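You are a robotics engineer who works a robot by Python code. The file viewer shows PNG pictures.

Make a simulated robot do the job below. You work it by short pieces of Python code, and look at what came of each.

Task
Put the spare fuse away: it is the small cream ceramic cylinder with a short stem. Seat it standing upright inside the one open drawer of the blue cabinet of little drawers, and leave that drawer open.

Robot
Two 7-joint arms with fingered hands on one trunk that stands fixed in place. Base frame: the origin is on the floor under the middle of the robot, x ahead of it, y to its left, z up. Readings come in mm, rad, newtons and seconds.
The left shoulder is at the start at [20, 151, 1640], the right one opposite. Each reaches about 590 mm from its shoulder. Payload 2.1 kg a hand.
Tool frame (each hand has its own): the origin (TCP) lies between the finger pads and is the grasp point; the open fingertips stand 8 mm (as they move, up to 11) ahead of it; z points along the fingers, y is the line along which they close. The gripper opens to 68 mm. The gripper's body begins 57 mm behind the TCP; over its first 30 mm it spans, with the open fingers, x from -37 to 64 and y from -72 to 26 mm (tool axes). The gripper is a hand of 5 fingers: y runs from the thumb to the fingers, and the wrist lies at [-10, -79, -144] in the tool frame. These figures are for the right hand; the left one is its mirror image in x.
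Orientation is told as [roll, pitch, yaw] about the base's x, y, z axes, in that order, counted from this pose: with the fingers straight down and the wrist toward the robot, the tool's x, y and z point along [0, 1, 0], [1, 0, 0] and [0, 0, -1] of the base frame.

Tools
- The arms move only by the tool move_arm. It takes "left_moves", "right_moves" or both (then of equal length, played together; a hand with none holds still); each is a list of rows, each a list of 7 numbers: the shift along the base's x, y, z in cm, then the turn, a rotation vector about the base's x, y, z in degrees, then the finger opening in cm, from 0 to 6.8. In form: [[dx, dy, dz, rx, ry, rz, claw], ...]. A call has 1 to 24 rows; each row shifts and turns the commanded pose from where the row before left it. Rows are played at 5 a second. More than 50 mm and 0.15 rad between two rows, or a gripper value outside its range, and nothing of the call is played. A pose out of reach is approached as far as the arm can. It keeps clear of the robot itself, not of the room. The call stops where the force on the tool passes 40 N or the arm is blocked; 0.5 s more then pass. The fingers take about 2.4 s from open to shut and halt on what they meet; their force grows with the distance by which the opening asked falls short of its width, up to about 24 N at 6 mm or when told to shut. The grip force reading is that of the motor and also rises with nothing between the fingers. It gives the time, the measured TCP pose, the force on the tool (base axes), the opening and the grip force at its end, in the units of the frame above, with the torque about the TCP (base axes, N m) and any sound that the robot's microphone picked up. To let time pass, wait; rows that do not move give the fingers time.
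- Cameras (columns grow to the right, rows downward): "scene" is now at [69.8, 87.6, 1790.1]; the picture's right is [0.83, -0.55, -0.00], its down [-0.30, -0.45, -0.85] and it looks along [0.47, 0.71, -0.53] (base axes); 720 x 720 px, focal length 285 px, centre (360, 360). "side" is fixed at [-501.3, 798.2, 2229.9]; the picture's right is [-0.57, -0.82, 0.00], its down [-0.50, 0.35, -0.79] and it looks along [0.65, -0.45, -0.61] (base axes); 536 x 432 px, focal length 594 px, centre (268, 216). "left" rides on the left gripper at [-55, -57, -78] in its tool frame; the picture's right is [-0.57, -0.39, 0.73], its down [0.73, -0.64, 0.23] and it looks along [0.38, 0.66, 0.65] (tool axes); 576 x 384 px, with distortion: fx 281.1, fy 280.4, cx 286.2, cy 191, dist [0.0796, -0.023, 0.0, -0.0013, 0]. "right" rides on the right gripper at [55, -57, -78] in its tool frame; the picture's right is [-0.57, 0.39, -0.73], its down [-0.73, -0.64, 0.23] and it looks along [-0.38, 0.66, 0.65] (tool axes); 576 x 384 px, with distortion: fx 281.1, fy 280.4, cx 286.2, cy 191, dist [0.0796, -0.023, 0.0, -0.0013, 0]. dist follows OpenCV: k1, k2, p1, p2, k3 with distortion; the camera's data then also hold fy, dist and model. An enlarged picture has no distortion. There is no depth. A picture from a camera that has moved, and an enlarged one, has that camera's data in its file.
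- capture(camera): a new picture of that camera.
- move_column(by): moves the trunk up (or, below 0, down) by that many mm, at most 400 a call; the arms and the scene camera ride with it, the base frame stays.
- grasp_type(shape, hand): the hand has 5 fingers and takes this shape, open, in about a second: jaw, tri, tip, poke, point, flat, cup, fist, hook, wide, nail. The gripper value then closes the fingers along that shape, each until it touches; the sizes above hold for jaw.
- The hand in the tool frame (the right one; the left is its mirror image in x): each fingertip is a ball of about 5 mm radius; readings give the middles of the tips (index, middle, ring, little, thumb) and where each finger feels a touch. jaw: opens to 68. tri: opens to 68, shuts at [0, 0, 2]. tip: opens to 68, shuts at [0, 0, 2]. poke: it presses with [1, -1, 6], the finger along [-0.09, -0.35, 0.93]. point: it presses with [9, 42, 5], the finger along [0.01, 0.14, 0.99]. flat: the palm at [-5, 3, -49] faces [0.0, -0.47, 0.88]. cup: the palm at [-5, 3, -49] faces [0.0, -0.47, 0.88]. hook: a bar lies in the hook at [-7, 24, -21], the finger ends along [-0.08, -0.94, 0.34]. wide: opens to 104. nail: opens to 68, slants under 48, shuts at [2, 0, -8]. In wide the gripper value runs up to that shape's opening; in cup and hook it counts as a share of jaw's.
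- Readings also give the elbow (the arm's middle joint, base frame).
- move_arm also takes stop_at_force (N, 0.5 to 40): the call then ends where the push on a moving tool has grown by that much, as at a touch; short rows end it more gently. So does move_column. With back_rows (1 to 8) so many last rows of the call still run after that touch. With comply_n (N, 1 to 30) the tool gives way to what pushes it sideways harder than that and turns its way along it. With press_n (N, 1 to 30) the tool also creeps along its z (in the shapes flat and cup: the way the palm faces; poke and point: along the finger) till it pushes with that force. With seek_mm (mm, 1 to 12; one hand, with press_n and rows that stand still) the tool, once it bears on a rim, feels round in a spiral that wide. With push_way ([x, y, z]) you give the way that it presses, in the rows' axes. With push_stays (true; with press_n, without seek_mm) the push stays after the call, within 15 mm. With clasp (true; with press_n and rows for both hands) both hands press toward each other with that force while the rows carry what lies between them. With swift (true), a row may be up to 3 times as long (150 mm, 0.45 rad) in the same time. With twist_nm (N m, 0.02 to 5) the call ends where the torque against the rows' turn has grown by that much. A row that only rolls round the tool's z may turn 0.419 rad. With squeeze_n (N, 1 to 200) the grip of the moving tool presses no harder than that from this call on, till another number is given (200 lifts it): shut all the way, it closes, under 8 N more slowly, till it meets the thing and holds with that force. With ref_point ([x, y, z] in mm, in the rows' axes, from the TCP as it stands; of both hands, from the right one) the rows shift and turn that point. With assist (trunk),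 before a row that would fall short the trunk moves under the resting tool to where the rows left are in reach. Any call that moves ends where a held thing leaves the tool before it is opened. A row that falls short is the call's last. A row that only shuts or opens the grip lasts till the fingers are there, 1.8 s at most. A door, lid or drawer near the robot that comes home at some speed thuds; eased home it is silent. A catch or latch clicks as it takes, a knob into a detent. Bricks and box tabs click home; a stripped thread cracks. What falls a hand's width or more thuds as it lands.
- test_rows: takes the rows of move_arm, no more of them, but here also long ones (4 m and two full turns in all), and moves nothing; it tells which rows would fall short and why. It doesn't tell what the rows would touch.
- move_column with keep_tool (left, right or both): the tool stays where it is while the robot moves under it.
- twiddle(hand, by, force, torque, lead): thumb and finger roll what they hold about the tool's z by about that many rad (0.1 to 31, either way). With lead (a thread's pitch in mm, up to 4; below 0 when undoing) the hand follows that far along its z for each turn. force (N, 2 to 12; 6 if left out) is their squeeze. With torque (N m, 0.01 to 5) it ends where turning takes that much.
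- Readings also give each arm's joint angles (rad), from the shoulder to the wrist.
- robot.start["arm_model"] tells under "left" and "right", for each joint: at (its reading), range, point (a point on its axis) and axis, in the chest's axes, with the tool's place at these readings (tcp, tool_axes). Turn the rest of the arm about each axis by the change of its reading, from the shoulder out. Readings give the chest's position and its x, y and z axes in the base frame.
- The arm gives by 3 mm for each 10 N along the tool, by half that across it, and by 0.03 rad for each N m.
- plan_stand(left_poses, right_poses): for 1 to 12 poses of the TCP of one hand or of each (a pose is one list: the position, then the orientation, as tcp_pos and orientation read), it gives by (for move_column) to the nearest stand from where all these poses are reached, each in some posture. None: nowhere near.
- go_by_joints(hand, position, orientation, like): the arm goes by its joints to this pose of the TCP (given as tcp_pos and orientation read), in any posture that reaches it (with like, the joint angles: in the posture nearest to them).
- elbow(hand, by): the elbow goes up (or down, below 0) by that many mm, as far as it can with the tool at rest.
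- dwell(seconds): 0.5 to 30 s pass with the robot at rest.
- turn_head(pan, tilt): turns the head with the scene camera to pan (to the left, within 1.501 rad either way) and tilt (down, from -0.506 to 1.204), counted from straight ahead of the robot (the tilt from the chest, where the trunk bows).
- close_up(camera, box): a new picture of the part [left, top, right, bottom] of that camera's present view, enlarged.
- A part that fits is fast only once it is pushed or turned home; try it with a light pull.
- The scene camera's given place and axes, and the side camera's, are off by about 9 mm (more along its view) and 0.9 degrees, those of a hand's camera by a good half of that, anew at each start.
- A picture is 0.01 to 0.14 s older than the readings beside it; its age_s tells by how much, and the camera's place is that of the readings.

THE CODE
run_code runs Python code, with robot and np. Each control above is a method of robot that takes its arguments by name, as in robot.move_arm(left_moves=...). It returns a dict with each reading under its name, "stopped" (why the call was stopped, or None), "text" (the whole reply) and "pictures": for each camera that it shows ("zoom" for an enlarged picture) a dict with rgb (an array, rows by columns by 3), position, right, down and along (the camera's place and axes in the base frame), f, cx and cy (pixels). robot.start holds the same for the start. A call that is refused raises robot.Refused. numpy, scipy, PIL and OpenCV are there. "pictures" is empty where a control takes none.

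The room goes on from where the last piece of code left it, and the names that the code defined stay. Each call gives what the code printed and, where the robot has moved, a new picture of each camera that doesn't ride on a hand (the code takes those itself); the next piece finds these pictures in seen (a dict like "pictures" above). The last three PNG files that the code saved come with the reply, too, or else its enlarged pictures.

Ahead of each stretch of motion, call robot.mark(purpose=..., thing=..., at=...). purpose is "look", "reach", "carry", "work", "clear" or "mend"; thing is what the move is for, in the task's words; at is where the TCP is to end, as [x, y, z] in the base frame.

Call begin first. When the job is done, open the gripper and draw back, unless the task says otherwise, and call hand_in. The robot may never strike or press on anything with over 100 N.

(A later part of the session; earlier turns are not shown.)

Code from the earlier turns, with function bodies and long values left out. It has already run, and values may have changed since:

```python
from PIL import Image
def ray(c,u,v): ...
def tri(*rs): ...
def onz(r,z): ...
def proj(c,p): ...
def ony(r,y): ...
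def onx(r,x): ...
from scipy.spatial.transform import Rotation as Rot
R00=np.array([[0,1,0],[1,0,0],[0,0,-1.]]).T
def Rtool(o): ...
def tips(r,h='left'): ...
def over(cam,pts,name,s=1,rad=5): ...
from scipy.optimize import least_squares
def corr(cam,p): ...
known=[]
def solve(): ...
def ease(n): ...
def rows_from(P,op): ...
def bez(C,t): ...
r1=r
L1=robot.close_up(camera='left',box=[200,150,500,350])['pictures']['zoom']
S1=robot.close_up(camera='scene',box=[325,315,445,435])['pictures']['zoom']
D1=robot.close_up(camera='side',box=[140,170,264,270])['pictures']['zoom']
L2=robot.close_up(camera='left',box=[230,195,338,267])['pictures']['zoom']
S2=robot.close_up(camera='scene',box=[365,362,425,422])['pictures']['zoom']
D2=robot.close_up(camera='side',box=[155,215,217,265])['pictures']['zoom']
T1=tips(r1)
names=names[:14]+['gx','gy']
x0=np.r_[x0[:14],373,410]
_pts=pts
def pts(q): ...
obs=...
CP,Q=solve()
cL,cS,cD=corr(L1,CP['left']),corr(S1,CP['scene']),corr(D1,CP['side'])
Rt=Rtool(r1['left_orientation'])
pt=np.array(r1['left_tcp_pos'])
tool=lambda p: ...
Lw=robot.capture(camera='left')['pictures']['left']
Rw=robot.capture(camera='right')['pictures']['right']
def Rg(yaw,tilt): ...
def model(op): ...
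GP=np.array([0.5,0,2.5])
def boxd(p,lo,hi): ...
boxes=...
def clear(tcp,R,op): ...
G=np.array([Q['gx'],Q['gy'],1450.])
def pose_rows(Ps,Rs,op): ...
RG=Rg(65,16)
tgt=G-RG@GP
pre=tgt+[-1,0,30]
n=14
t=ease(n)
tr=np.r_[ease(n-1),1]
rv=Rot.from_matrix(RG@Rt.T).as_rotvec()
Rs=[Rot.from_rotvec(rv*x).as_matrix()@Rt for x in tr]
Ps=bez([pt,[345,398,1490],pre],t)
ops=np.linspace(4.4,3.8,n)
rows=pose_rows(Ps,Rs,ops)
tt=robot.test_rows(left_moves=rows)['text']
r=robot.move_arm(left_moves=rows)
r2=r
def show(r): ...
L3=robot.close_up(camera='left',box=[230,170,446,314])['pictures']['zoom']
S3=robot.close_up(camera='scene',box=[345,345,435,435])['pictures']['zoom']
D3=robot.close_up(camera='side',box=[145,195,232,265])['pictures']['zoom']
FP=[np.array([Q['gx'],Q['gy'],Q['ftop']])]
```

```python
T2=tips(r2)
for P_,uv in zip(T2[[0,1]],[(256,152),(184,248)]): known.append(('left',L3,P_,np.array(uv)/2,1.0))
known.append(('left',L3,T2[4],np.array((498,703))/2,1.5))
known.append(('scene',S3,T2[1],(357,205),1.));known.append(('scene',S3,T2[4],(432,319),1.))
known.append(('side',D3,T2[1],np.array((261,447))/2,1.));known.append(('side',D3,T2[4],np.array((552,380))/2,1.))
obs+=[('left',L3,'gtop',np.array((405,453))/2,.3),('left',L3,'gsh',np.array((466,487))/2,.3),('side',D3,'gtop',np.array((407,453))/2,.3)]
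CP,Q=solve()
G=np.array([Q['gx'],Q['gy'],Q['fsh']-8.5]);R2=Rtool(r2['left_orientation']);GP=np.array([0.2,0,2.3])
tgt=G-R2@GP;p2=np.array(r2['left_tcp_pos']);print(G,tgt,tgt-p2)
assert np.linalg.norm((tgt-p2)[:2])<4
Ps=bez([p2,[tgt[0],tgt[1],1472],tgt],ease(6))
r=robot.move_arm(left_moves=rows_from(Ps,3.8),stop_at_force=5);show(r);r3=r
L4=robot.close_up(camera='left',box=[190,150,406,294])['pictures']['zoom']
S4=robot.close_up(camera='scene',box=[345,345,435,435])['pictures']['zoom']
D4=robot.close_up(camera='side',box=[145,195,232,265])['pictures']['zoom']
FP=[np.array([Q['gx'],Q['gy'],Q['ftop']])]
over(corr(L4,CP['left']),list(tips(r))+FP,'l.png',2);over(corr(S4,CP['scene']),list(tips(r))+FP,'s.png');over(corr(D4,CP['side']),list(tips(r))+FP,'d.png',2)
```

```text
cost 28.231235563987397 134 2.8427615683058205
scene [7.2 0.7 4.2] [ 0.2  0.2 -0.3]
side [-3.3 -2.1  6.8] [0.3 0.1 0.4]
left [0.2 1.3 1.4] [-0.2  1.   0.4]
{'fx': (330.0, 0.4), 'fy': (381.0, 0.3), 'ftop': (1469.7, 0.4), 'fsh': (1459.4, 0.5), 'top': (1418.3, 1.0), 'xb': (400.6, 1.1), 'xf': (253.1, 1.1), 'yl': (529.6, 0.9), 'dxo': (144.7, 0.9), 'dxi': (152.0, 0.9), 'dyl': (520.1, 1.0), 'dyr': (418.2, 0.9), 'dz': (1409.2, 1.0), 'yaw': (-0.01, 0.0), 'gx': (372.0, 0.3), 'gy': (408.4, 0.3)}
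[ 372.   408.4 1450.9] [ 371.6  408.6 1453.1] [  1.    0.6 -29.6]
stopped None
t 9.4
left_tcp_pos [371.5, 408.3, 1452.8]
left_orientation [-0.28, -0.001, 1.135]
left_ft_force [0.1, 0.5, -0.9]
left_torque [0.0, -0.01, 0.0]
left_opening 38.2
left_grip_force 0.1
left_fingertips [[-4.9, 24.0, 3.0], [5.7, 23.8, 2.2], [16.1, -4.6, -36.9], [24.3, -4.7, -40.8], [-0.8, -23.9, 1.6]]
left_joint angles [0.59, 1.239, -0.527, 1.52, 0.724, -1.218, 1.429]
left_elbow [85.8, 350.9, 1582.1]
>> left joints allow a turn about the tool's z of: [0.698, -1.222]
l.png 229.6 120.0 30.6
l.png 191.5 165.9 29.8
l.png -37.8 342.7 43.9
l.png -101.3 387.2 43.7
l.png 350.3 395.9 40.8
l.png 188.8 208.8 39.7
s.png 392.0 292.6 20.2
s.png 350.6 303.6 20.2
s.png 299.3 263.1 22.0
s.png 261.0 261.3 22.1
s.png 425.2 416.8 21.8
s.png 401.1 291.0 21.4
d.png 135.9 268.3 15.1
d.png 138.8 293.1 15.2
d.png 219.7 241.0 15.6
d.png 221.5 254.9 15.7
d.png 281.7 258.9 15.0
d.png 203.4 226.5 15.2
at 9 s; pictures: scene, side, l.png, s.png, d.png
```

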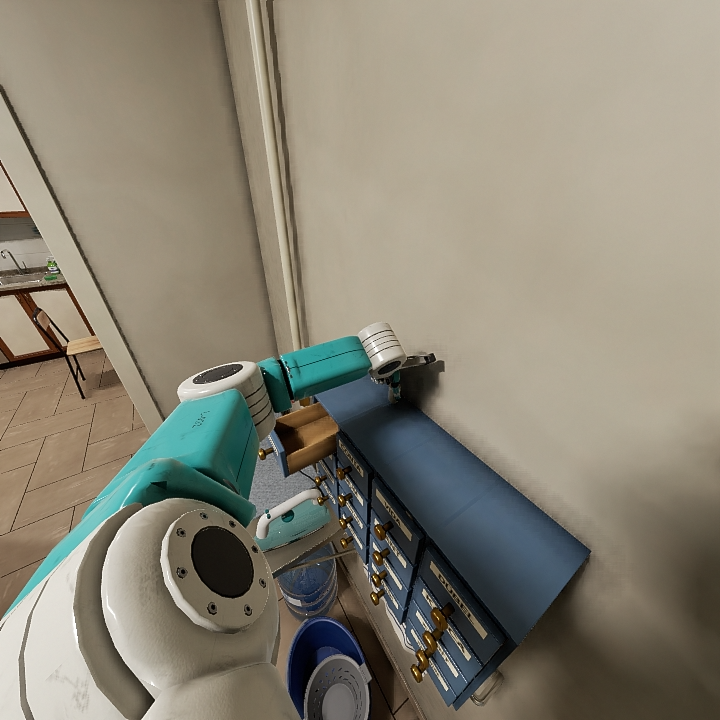

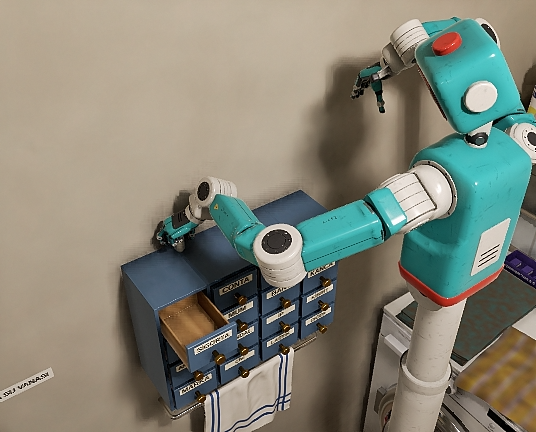

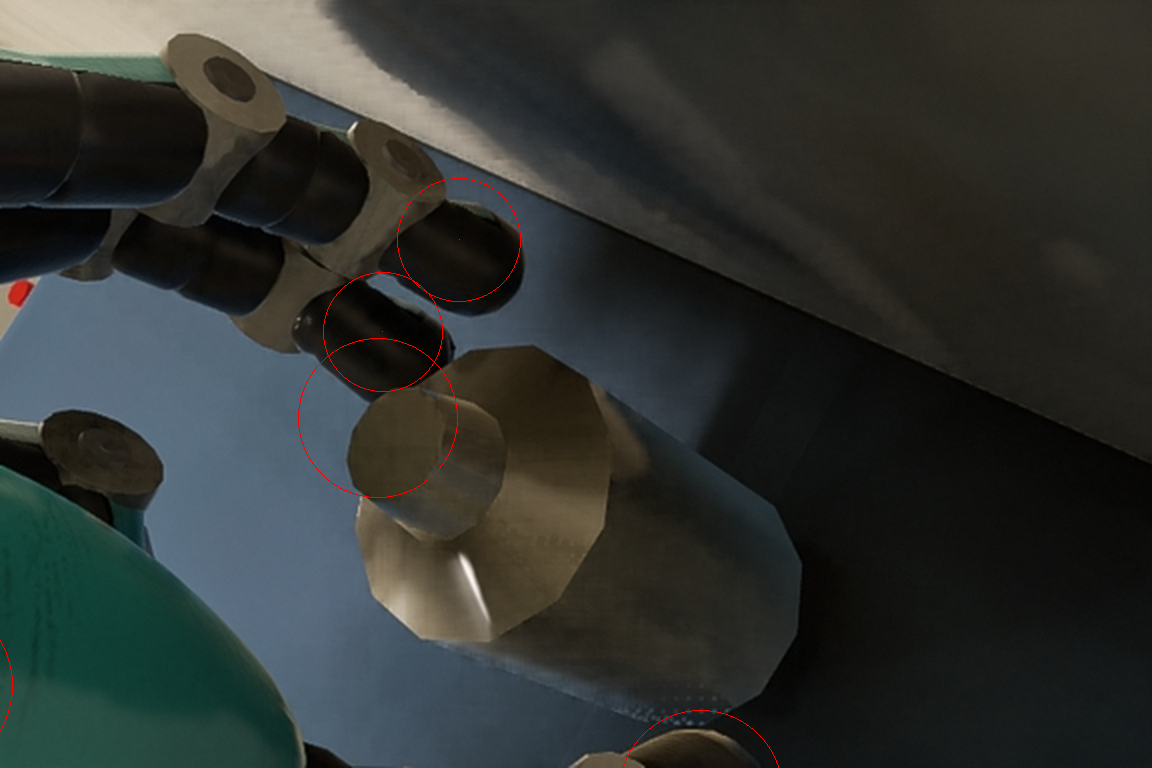

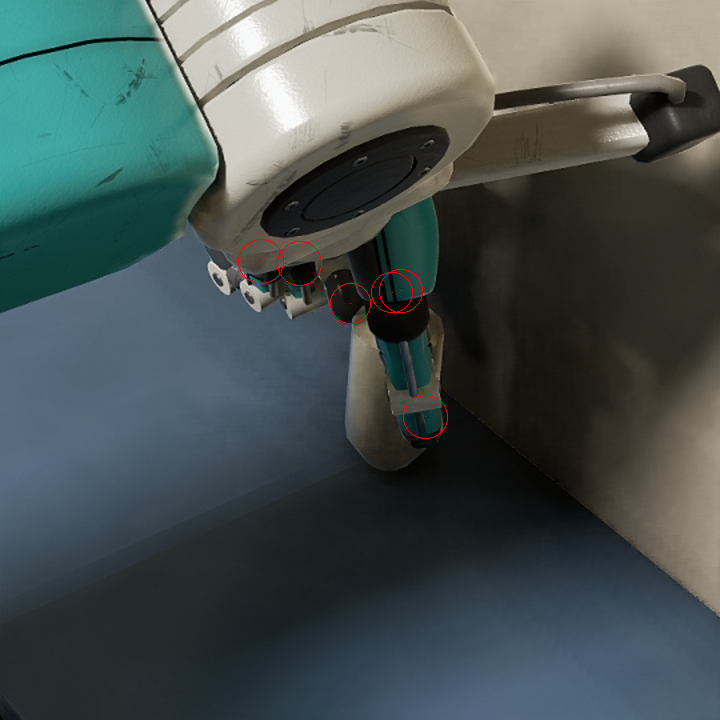

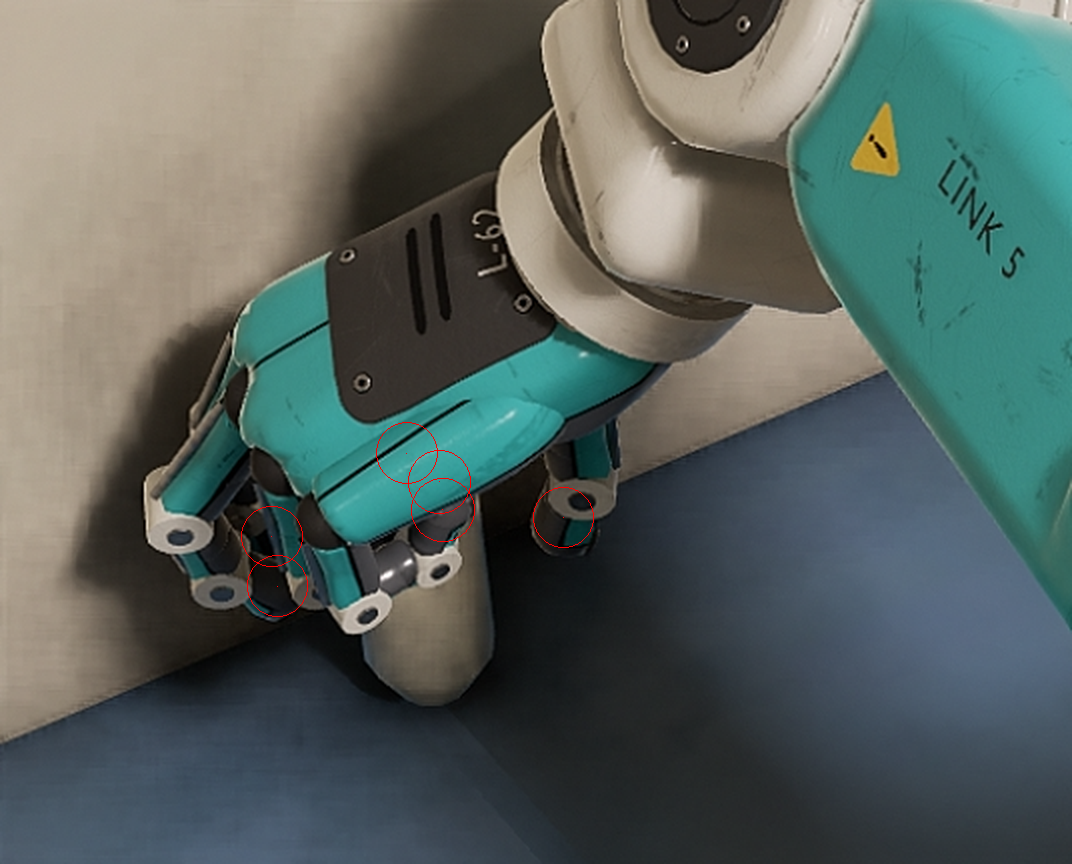

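```python
r=robot.move_arm(left_moves=[[0,0,0,0,0,0,0]],squeeze_n=7);show(r);r4=r
L5=robot.close_up(camera='left',box=[190,150,406,294])['pictures']['zoom']
S5=robot.close_up(camera='scene',box=[345,345,435,435])['pictures']['zoom']
D5=robot.close_up(camera='side',box=[145,195,232,265])['pictures']['zoom']
over(corr(L5,CP['left']),list(tips(r))+FP,'l.png',2);over(corr(S5,CP['scene']),list(tips(r))+FP,'s.png');over(corr(D5,CP['side']),list(tips(r))+FP,'d.png',2)
```

```text
stopped None
t 11.1
left_tcp_pos [371.6, 408.3, 1453.0]
left_orientation [-0.28, -0.001, 1.135]
left_ft_force [-0.3, 0.3, -1.4]
left_torque [0.01, 0.0, 0.0]
left_opening 14.3
left_grip_force 7.3
left_fingertips [[-7.2, 10.2, 3.0], [5.9, 12.8, 3.8], [16.1, -5.4, -40.4], [24.1, -4.7, -43.3], [0.2, -14.5, 1.7]]
left_joint angles [0.59, 1.239, -0.527, 1.52, 0.726, -1.22, 1.429]
left_elbow [85.8, 350.9, 1582.1]
>> left_mean force: [0.04, -0.02, 0.27]
>> left_touch: [[-5.7, 9.0, 3.2], [3.4, 9.9, 2.8], -, -, [-0.7, -11.4, 2.1]]
>> left joints allow a turn about the tool's z of: [0.698, -1.222]
l.png 272.9 167.8 33.3
l.png 222.4 215.4 31.3
l.png -67.5 347.3 45.4
l.png -123.3 385.7 44.6
l.png 311.7 336.0 38.1
l.png 189.6 209.3 39.6
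s.png 415.5 322.6 20.6
s.png 362.1 334.9 20.5
s.png 297.0 252.5 22.1
s.png 259.6 251.7 22.1
s.png 411.2 391.9 21.5
s.png 401.1 291.0 21.4
d.png 177.0 257.1 15.0
d.png 172.6 291.7 15.1
d.png 221.2 233.8 15.6
d.png 220.6 249.3 15.7
d.png 253.4 264.3 15.1
d.png 203.4 226.5 15.2
at 11 s; pictures: scene, side, l.png, s.png, d.png
```

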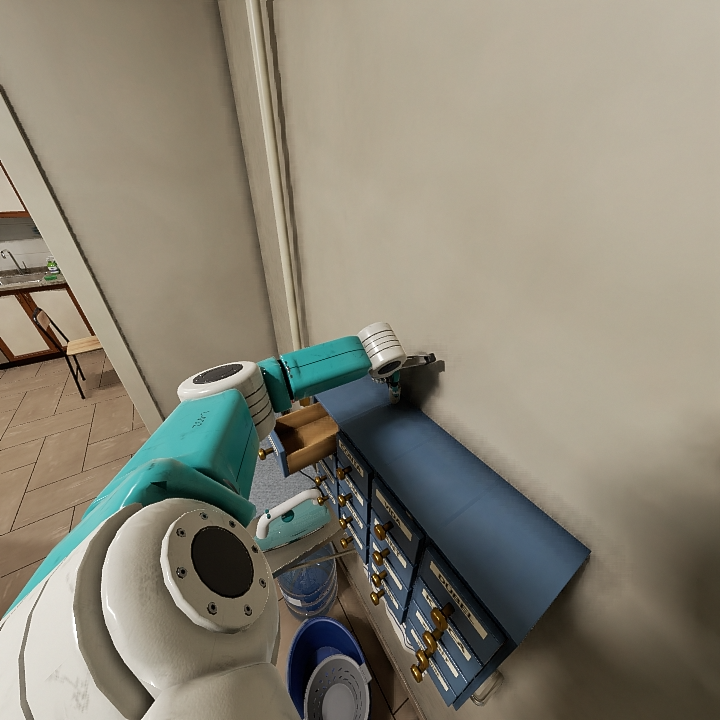

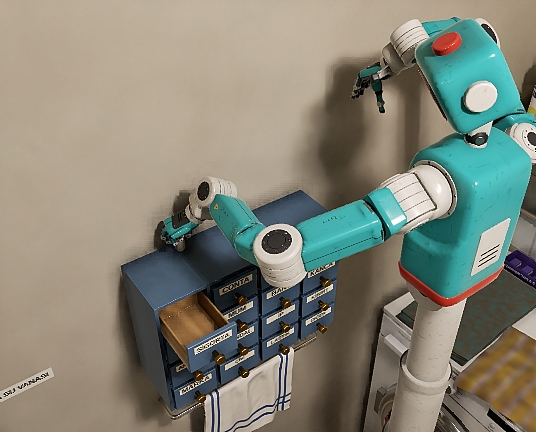

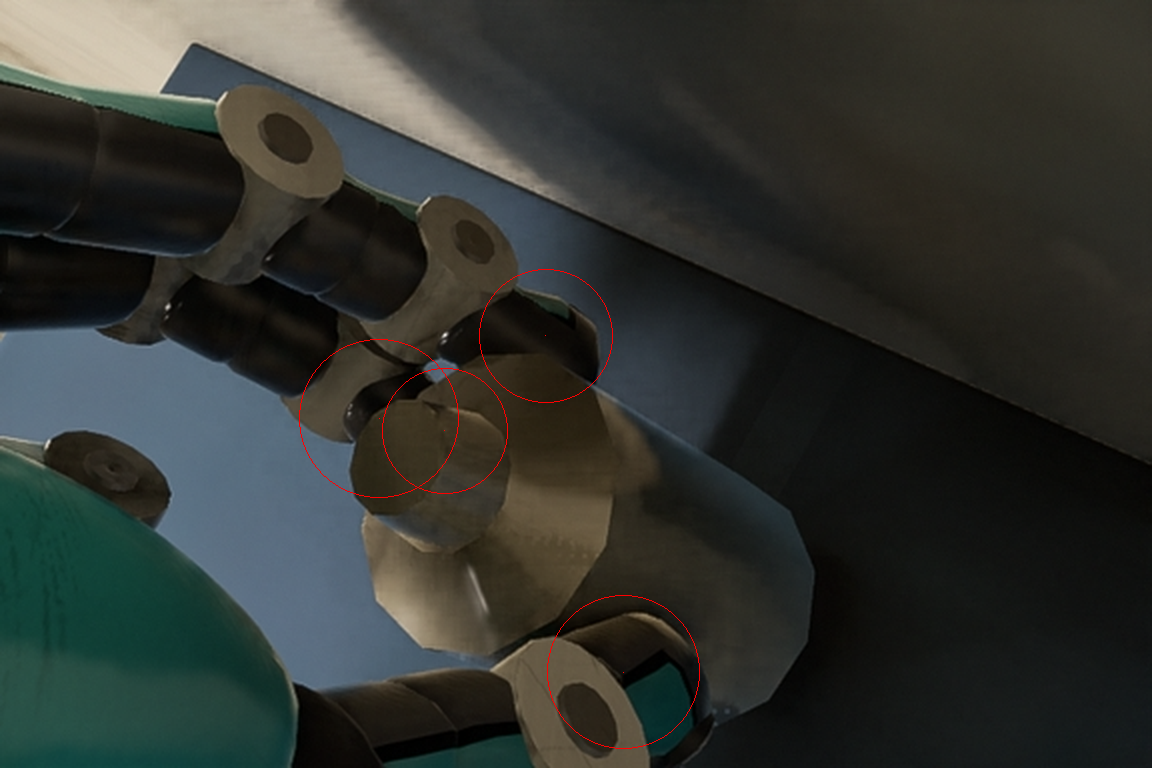

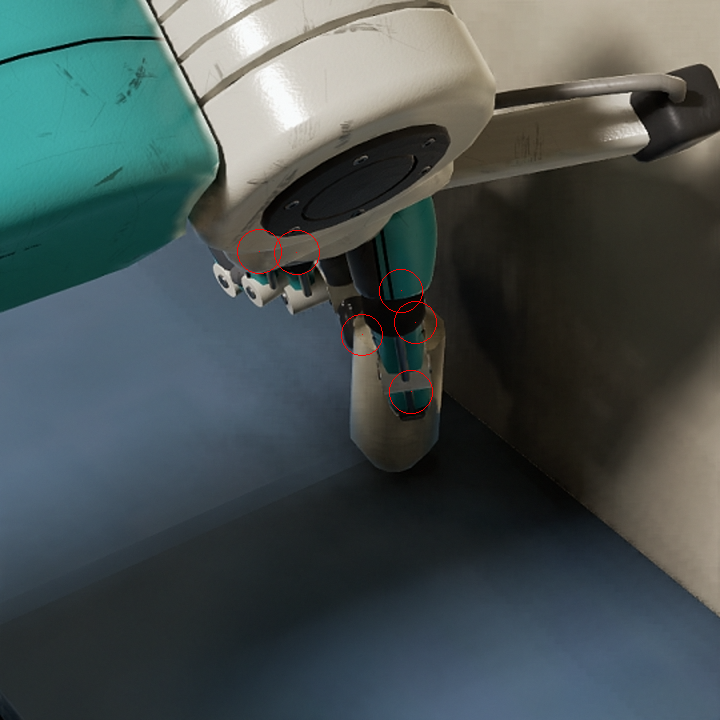

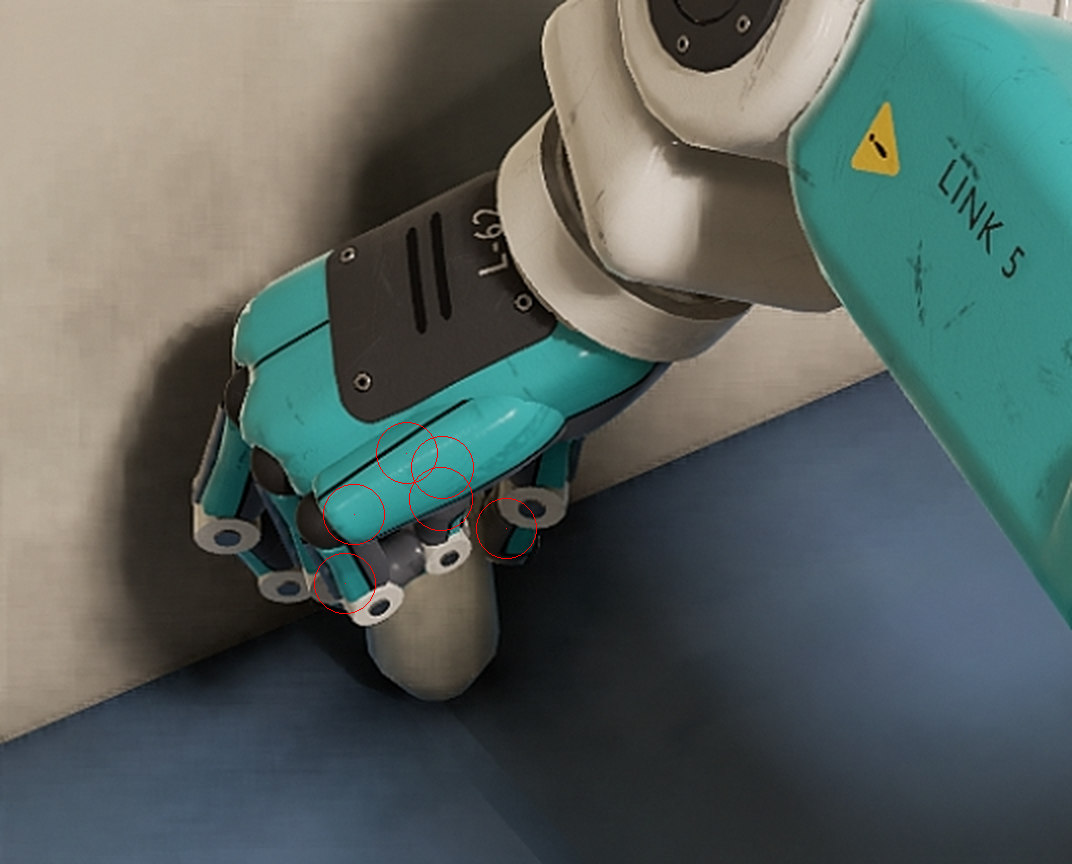

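```python
p4=np.array(r4['left_tcp_pos'])
ov=np.array([208,467,1450.])
Ps=bez([p4,p4+[-8,0,48],[208,467,1505],ov],ease(13))
print(np.round(Ps),np.linalg.norm(np.diff(Ps,axis=0),axis=1).max())
rows=rows_from(Ps,0);tt=robot.test_rows(left_moves=rows+[[0,0,-7,0,0,0,0]])['text'];print(tt)
assert 'every row is in reach' in tt
robot.mark(purpose='carry',thing='spare fuse',at=[208,467,1383])
r=robot.move_arm(left_moves=rows);show(r);r5=r
L6=robot.close_up(camera='left',box=[190,150,406,294])['pictures']['zoom']
L6w=robot.capture(camera='left')['pictures']['left']
S6=robot.close_up(camera='scene',box=[235,355,375,495])['pictures']['zoom']
D6=robot.close_up(camera='side',box=[125,250,274,370])['pictures']['zoom']
Image.fromarray(np.vstack([L6['rgb'],L6w['rgb']])).resize((1152,1536),Image.LANCZOS).save('l.png');over(corr(S6,CP['scene']),list(tips(r)[[0,1,4]]),'s.png');over(corr(D6,CP['side']),list(tips(r)[[0,1,4]]),'d.png',2)
```

```text
[[ 372.  408. 1453.]
 [ 371.  408. 1455.]
 [ 368.  409. 1462.]
 [ 361.  411. 1470.]
 [ 347.  416. 1479.]
 [ 326.  423. 1486.]
 [ 301.  433. 1490.]
 [ 273.  443. 1490.]
 [ 248.  452. 1486.]
 [ 228.  459. 1478.]
 [ 216.  464. 1469.]
 [ 210.  466. 1460.]
 [ 208.  467. 1453.]
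 [ 208.  467. 1450.]] 29.250109935443508
every row is in reach
left fingertips at the last pose, as now bent (base frame): [[219.0, 474.0, 1380.0], [208.0, 480.0, 1376.0], [181.0, 473.0, 1415.0], [174.0, 477.0, 1417.0], [202.0, 454.0, 1379.0]]
stopped None
t 14.4
left_tcp_pos [205.5, 467.3, 1450.9]
left_orientation [-0.274, 0.002, 1.136]
left_ft_force [-0.6, 0.0, -0.9]
left_torque [0.03, 0.01, 0.0]
left_opening 14.2
left_grip_force 6.9
left_fingertips [[-7.2, 10.2, 3.0], [4.8, 10.9, 2.9], [15.9, -3.4, -43.2], [25.5, -3.4, -46.5], [-0.6, -15.4, 1.8]]
left_joint angles [0.611, 2.082, -1.314, 1.897, 0.874, -0.433, 1.815]
left_elbow [-22.7, 352.1, 1713.5]
>> left_touch: [[-5.2, 8.6, 3.3], [4.5, 9.4, 2.8], -, -, [-0.9, -12.3, 1.3]]
>> left joints allow a turn about the tool's z of: [2.094, -2.443]
s.png 364.4 229.6 14.2
s.png 332.1 238.2 14.1
s.png 343.7 281.4 14.8
d.png 228.6 168.8 9.9
d.png 229.6 189.7 9.9
d.png 280.4 172.2 9.9
at 14 s; pictures: scene, side, l.png, s.png, d.png
```

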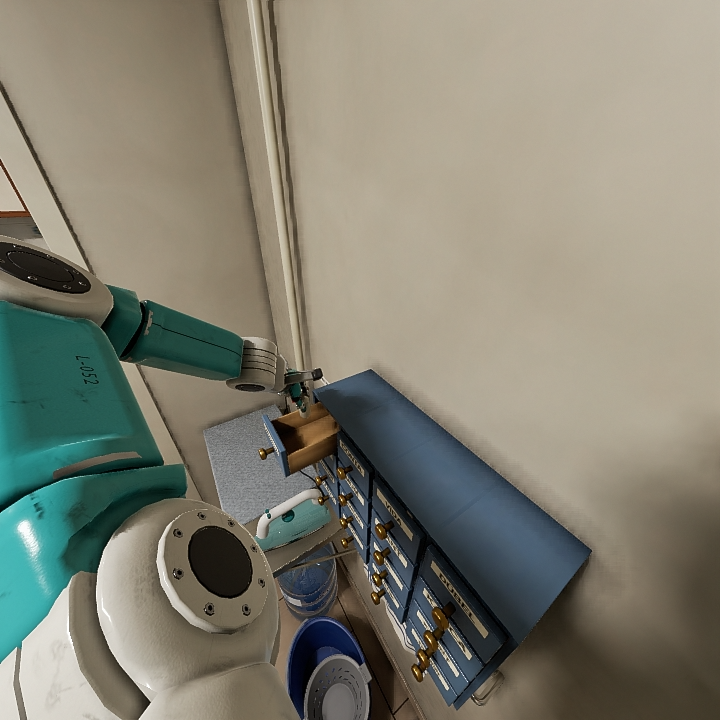

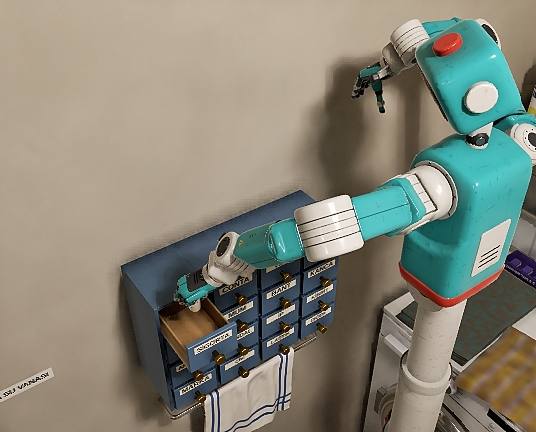

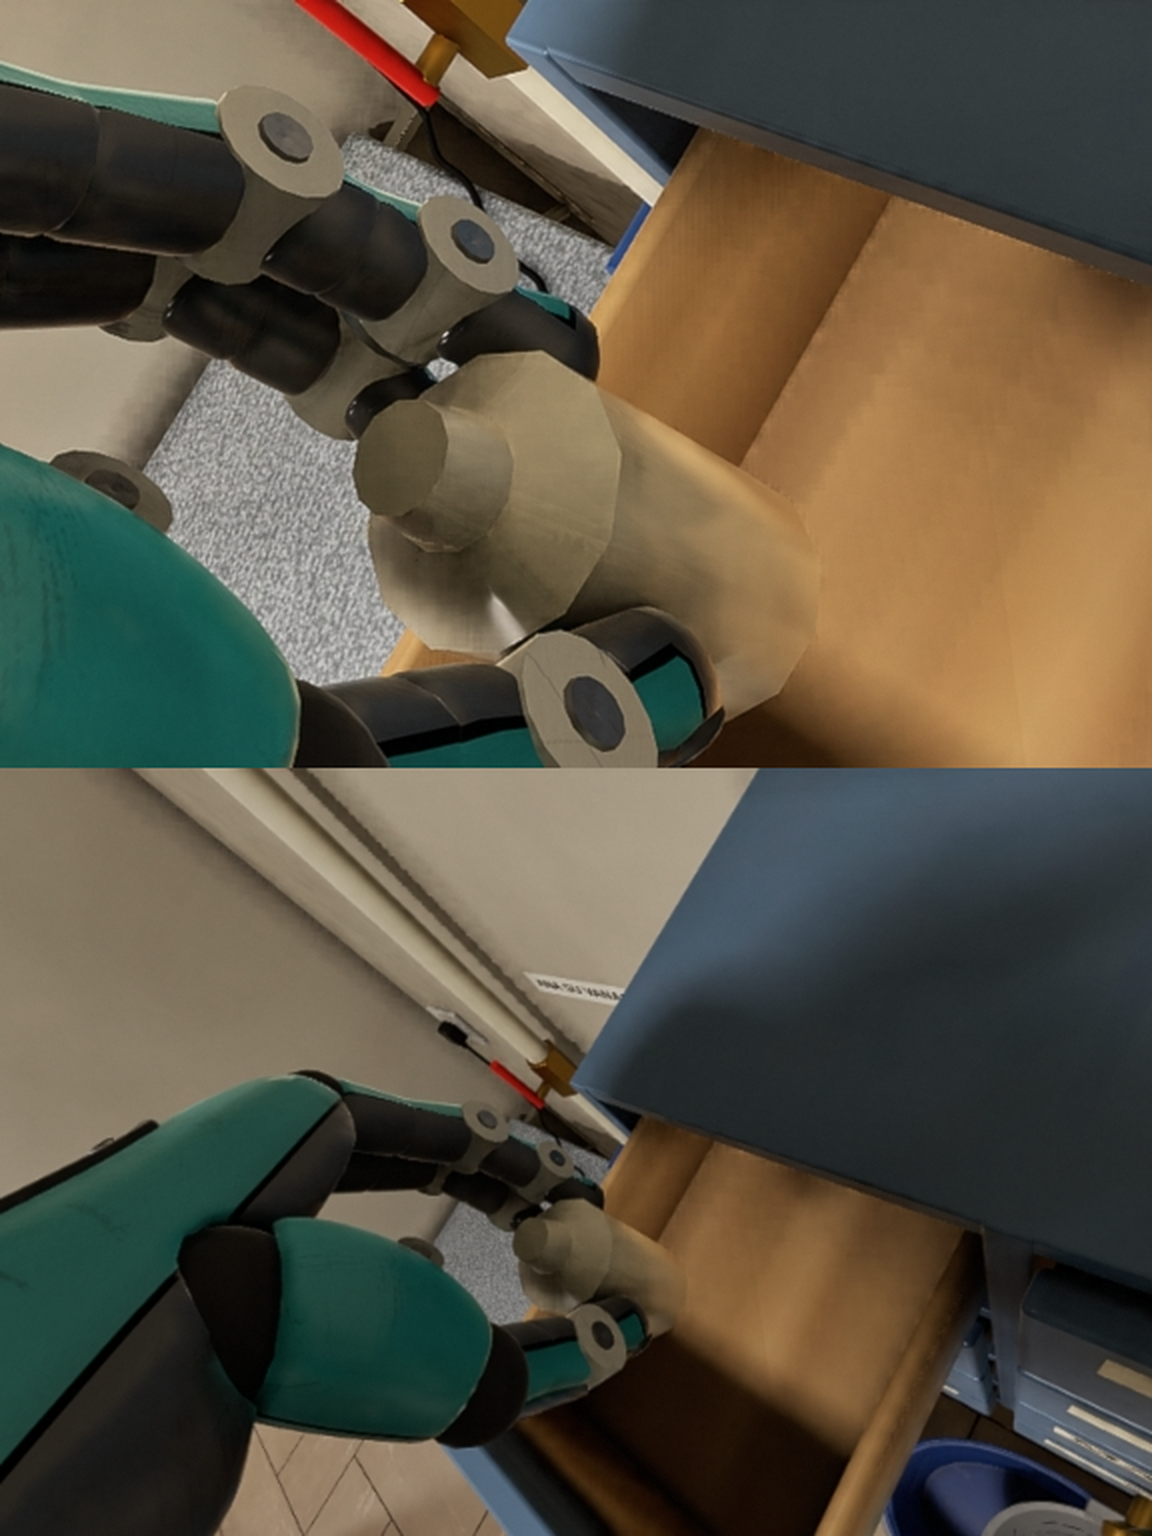

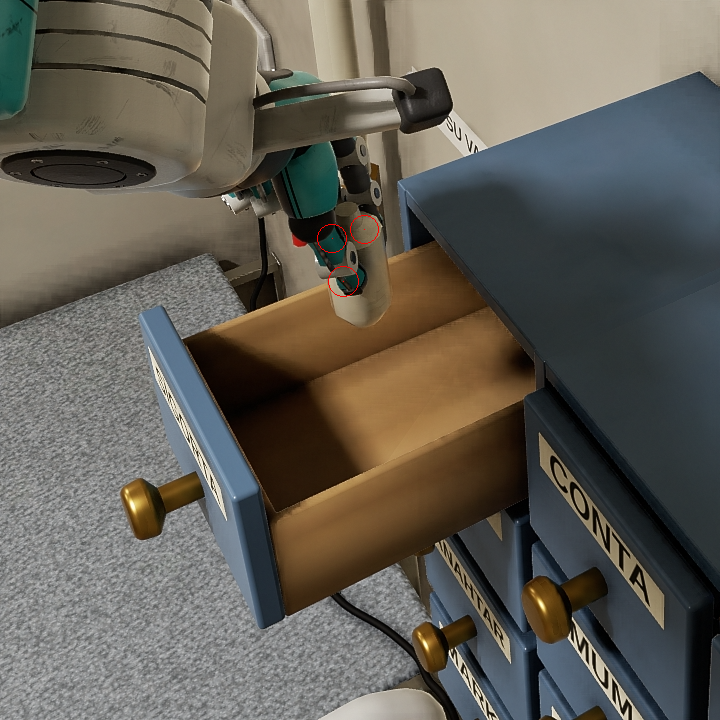

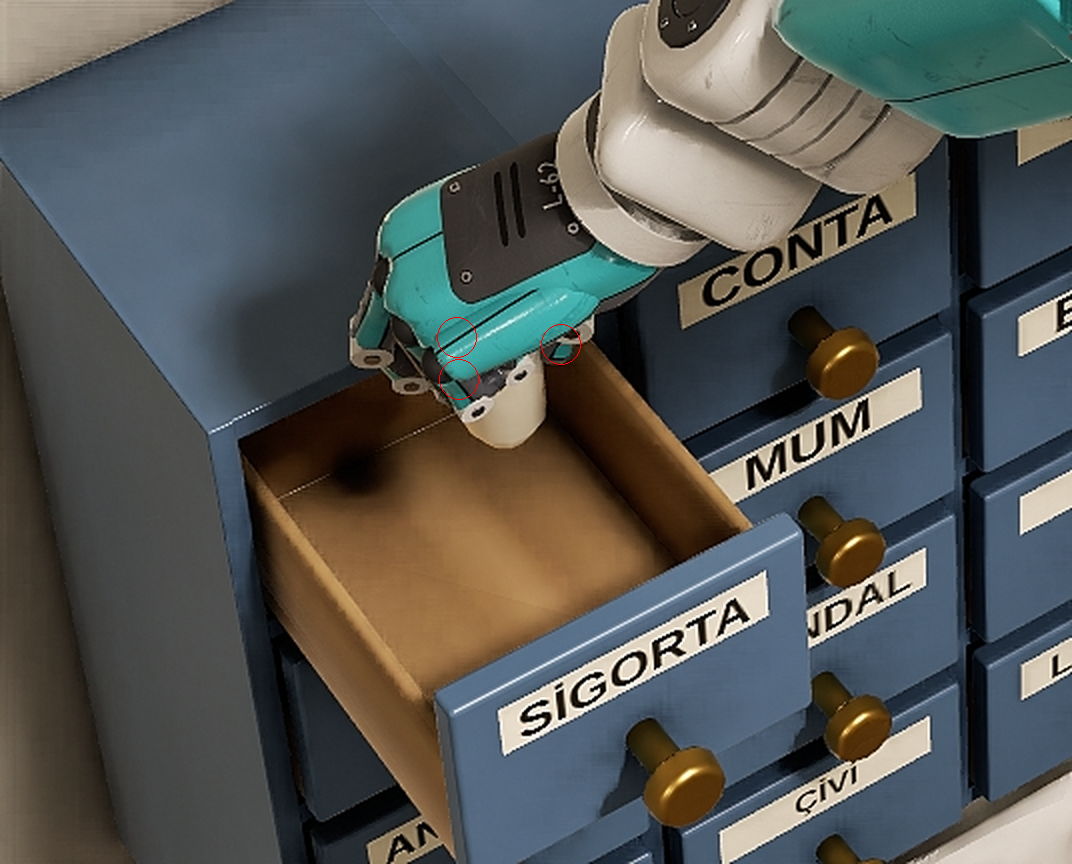

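```python
cL,cS,cD,cLw=corr(L6,CP['left']),corr(S6,CP['scene']),corr(D6,CP['side']),corr(L6w,CP['left'])
print('FL',tri(ray(cL,507/2,40/2),ray(cS,398,181),ray(cD,207/2,433/2)))
for z in (1344,1348,1352):
    print(z,'L',onz(ray(cL,445,99),z),onz(ray(cL,371,234),z),'S',onz(ray(cS,488,305),z),onz(ray(cS,310,381),z),'right',onz(ray(cD,274,205),z),onz(ray(cD,339,282.5),z))
for z in (1392,1396):
    print(z,'left top inner',onz(ray(cL,720/2,137/2),z),onz(ray(cS,440,247),z),onz(ray(cD,430/2,695/2),z),'right top inner',onz(ray(cLw,965/2,(1235-768)/2),z),onz(ray(cLw,828/2,(1530-768)/2),z),onz(ray(cS,285,508),z),onz(ray(cD,738/2,528/2),z))
print('front top inner',onz(ray(cLw,455/2,(1450-768)/2),1409.5),onz(ray(cLw,548/2,(1534-768)/2),1409.5))
# lean: 12-gon fit in the hand camera, standing vs. held
def fit(cam,top,sh,low):
    def res(x):
        R=Rot.from_rotvec([x[3],x[4],0]).as_matrix();r=list(proj(cam,x[:3]+R@[0,0,x[6]])*2-top)
        for pts_,hh in ((sh,0),(low,-x[7])):
            V=np.array([proj(cam,x[:3]+R@[11*np.cos(x[5]+k*np.pi/6),11*np.sin(x[5]+k*np.pi/6),hh])*2 for k in range(12)])
            for p in pts_: dd=V-p;r+=list(dd[np.argmin(np.linalg.norm(dd,axis=1))])
        return np.array(r)
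    return res
def run(cam,c0,top,sh,low,fix=None):
    best=None;rf=fit(cam,np.array(top),np.array(sh),np.array(low))
    for ph in np.linspace(0,np.pi/6,4,endpoint=False):
        if fix is None: s=least_squares(lambda x:np.r_[rf(x),x[3:5]*100],np.r_[c0,0,0,ph,10.3,32])
        else: s=least_squares(lambda x:rf(np.r_[x,fix]),np.r_[c0,0,0,ph])
        if best is None or s.cost<best.cost:best=s
    print(best.cost,best.x[:3],np.degrees(best.x[3:6]),best.x[6:]);return best.x
xa=run(corr(L4,CP['left']),[372,408,1459],(395,444),[(474,349),(533,346),(587,381),(611,447),(604,526),(561,597),(491,640),(421,639),(371,592),(356,520)],[(774,504),(802,567),(799,636),(762,694)])
xb=run(cL,[206,467,1457],(401,458),[(484,355),(543,351),(597,386),(622,453),(613,534),(572,607),(433,650),(382,602),(368,529)],[(796,503),(822,565),(817,635),(779,693)],xa[6:])
print(clear(np.array([208,467.5,1383]),RG,36))
```

```text
FL (array([ 251.3,  529. , 1418.7]), [3.5, 2.2, 1.5])
1344 L [ 266.9  515.9 1344. ] [ 220.6  515.7 1344. ] S [ 284.9  519.2 1344. ] [ 202.6  519.2 1344. ] right [ 273.8  422.2 1344. ] [ 203.2  422.7 1344. ]
1348 L [ 265.7  513.6 1348. ] [ 220.4  513.4 1348. ] S [ 283.   515.3 1348. ] [ 201.4  515.3 1348. ] right [ 270.3  423.9 1348. ] [ 200.1  424.4 1348. ]
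1352 L [ 264.5  511.2 1352. ] [ 220.1  511.  1352. ] S [ 281.1  511.4 1352. ] [ 200.3  511.4 1352. ] right [ 266.8  425.6 1352. ] [ 196.9  426.1 1352. ]
1392 left top inner [ 253.  513. 1392.] [ 262.2  513.1 1392. ] [ 165.   515.8 1392. ] right top inner [ 251.5  422.4 1392. ] [ 183.   421.9 1392. ] [ 159.8  423.1 1392. ] [ 167.   423.7 1392. ]
1396 left top inner [ 251.8  510.  1396. ] [ 260.3  508.7 1396. ] [ 161.9  517.1 1396. ] right top inner [ 250.4  421.8 1396. ] [ 183.7  421.3 1396. ] [ 158.9  419.7 1396. ] [ 163.9  425.5 1396. ]
front top inner [ 142.2  501.5 1409.5] [ 146.9  466.4 1409.5]
69.9906661060191 [ 371.   410.7 1454.3] [ 0.4  0.1 11.4] [10.2 33.3]
66.74664533413927 [ 204.4  467.9 1454.2] [-0.  -1.4 10.9] []
{'wall': 170.3, 'top': 25.1, 'front': 15.6, 'frontin': 14.1, 'L': 7.5, 'R': 10.1, 'next': 48.1}
at 14 s; pictures: none, as the robot has not moved
```

```python
p5=np.array(r5['left_tcp_pos']);R5=Rtool(r5['left_orientation'])
t=ease(7)
Ps=bez([p5,[207,467,1425],[207,467,1392]],t)
Rs=[Rot.from_rotvec(np.array([.3,1.2,0])*x,degrees=True).as_matrix()@R5 for x in t]
r=robot.move_arm(left_moves=pose_rows(Ps,Rs,0));show(r)
assert r['stopped'] is None and np.linalg.norm(r['left_ft_force'])<3
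r=robot.move_arm(left_moves=[[0,0,-.2,0,0,0,0]]*2+[[0,0,-.1,0,0,0,0]]*10,stop_at_force=1.5);show(r);r6=r
L7=robot.close_up(camera='left',box=[190,150,406,294])['pictures']['zoom']
L7w=robot.capture(camera='left')['pictures']['left']
S7=robot.close_up(camera='scene',box=[235,355,375,495])['pictures']['zoom']
D7=robot.close_up(camera='side',box=[125,260,274,380])['pictures']['zoom']
Image.fromarray(np.vstack([L7['rgb'],L7w['rgb']])).resize((1152,1536),Image.LANCZOS).save('l.png');over(corr(S7,CP['scene']),[],'s.png');over(corr(D7,CP['side']),[],'d.png',2)
```

```text
stopped None
t 16.0
left_tcp_pos [208.8, 465.5, 1390.2]
left_orientation [-0.256, 0.001, 1.135]
left_ft_force [0.0, 0.3, -0.1]
left_torque [0.0, 0.03, -0.02]
left_opening 13.8
left_grip_force 7.1
left_fingertips [[-7.2, 10.2, 3.0], [6.0, 11.5, 2.7], [15.9, -3.4, -43.2], [25.5, -3.4, -46.5], [-0.6, -15.4, 1.8]]
left_joint angles [0.749, 1.883, -1.545, 1.791, 0.539, -0.459, 2.058]
left_elbow [-9.9, 366.7, 1671.6]
>> left_touch: [[-6.2, 8.1, 3.3], [3.8, 8.9, 3.7], -, -, [-1.1, -12.0, 2.6]]
>> left joints allow a turn about the tool's z of: [1.745, -2.269]
stopped stopped in row 12 (left hand): the force on the tool changed by as much as was asked; the commanded pose now lies on the row's line, as far along as the tool got
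t 19.2
left_tcp_pos [207.3, 467.3, 1379.4]
left_orientation [-0.254, 0.001, 1.136]
left_ft_force [0.4, 0.1, 1.0]
left_torque [0.01, -0.01, 0.0]
left_opening 13.8
left_grip_force 6.7
left_fingertips [[-7.2, 10.2, 3.0], [6.0, 11.5, 2.7], [15.9, -3.4, -43.2], [25.5, -3.4, -46.5], [-0.6, -15.4, 1.8]]
left_joint angles [0.768, 1.847, -1.595, 1.756, 0.475, -0.447, 2.115]
left_elbow [-7.8, 369.0, 1661.4]
>> left_touch: [[-5.3, 8.9, 3.8], [4.2, 9.3, 3.3], -, -, [-0.5, -11.6, 2.1]]
>> left joints allow a turn about the tool's z of: [1.222, -2.094]
>> stopped in row 12 (left hand): the force on the tool changed by as much as was asked; the commanded pose now lies on the row's line, as far along as the tool got
at 19 s; pictures: scene, side, l.png, s.png, d.png
```

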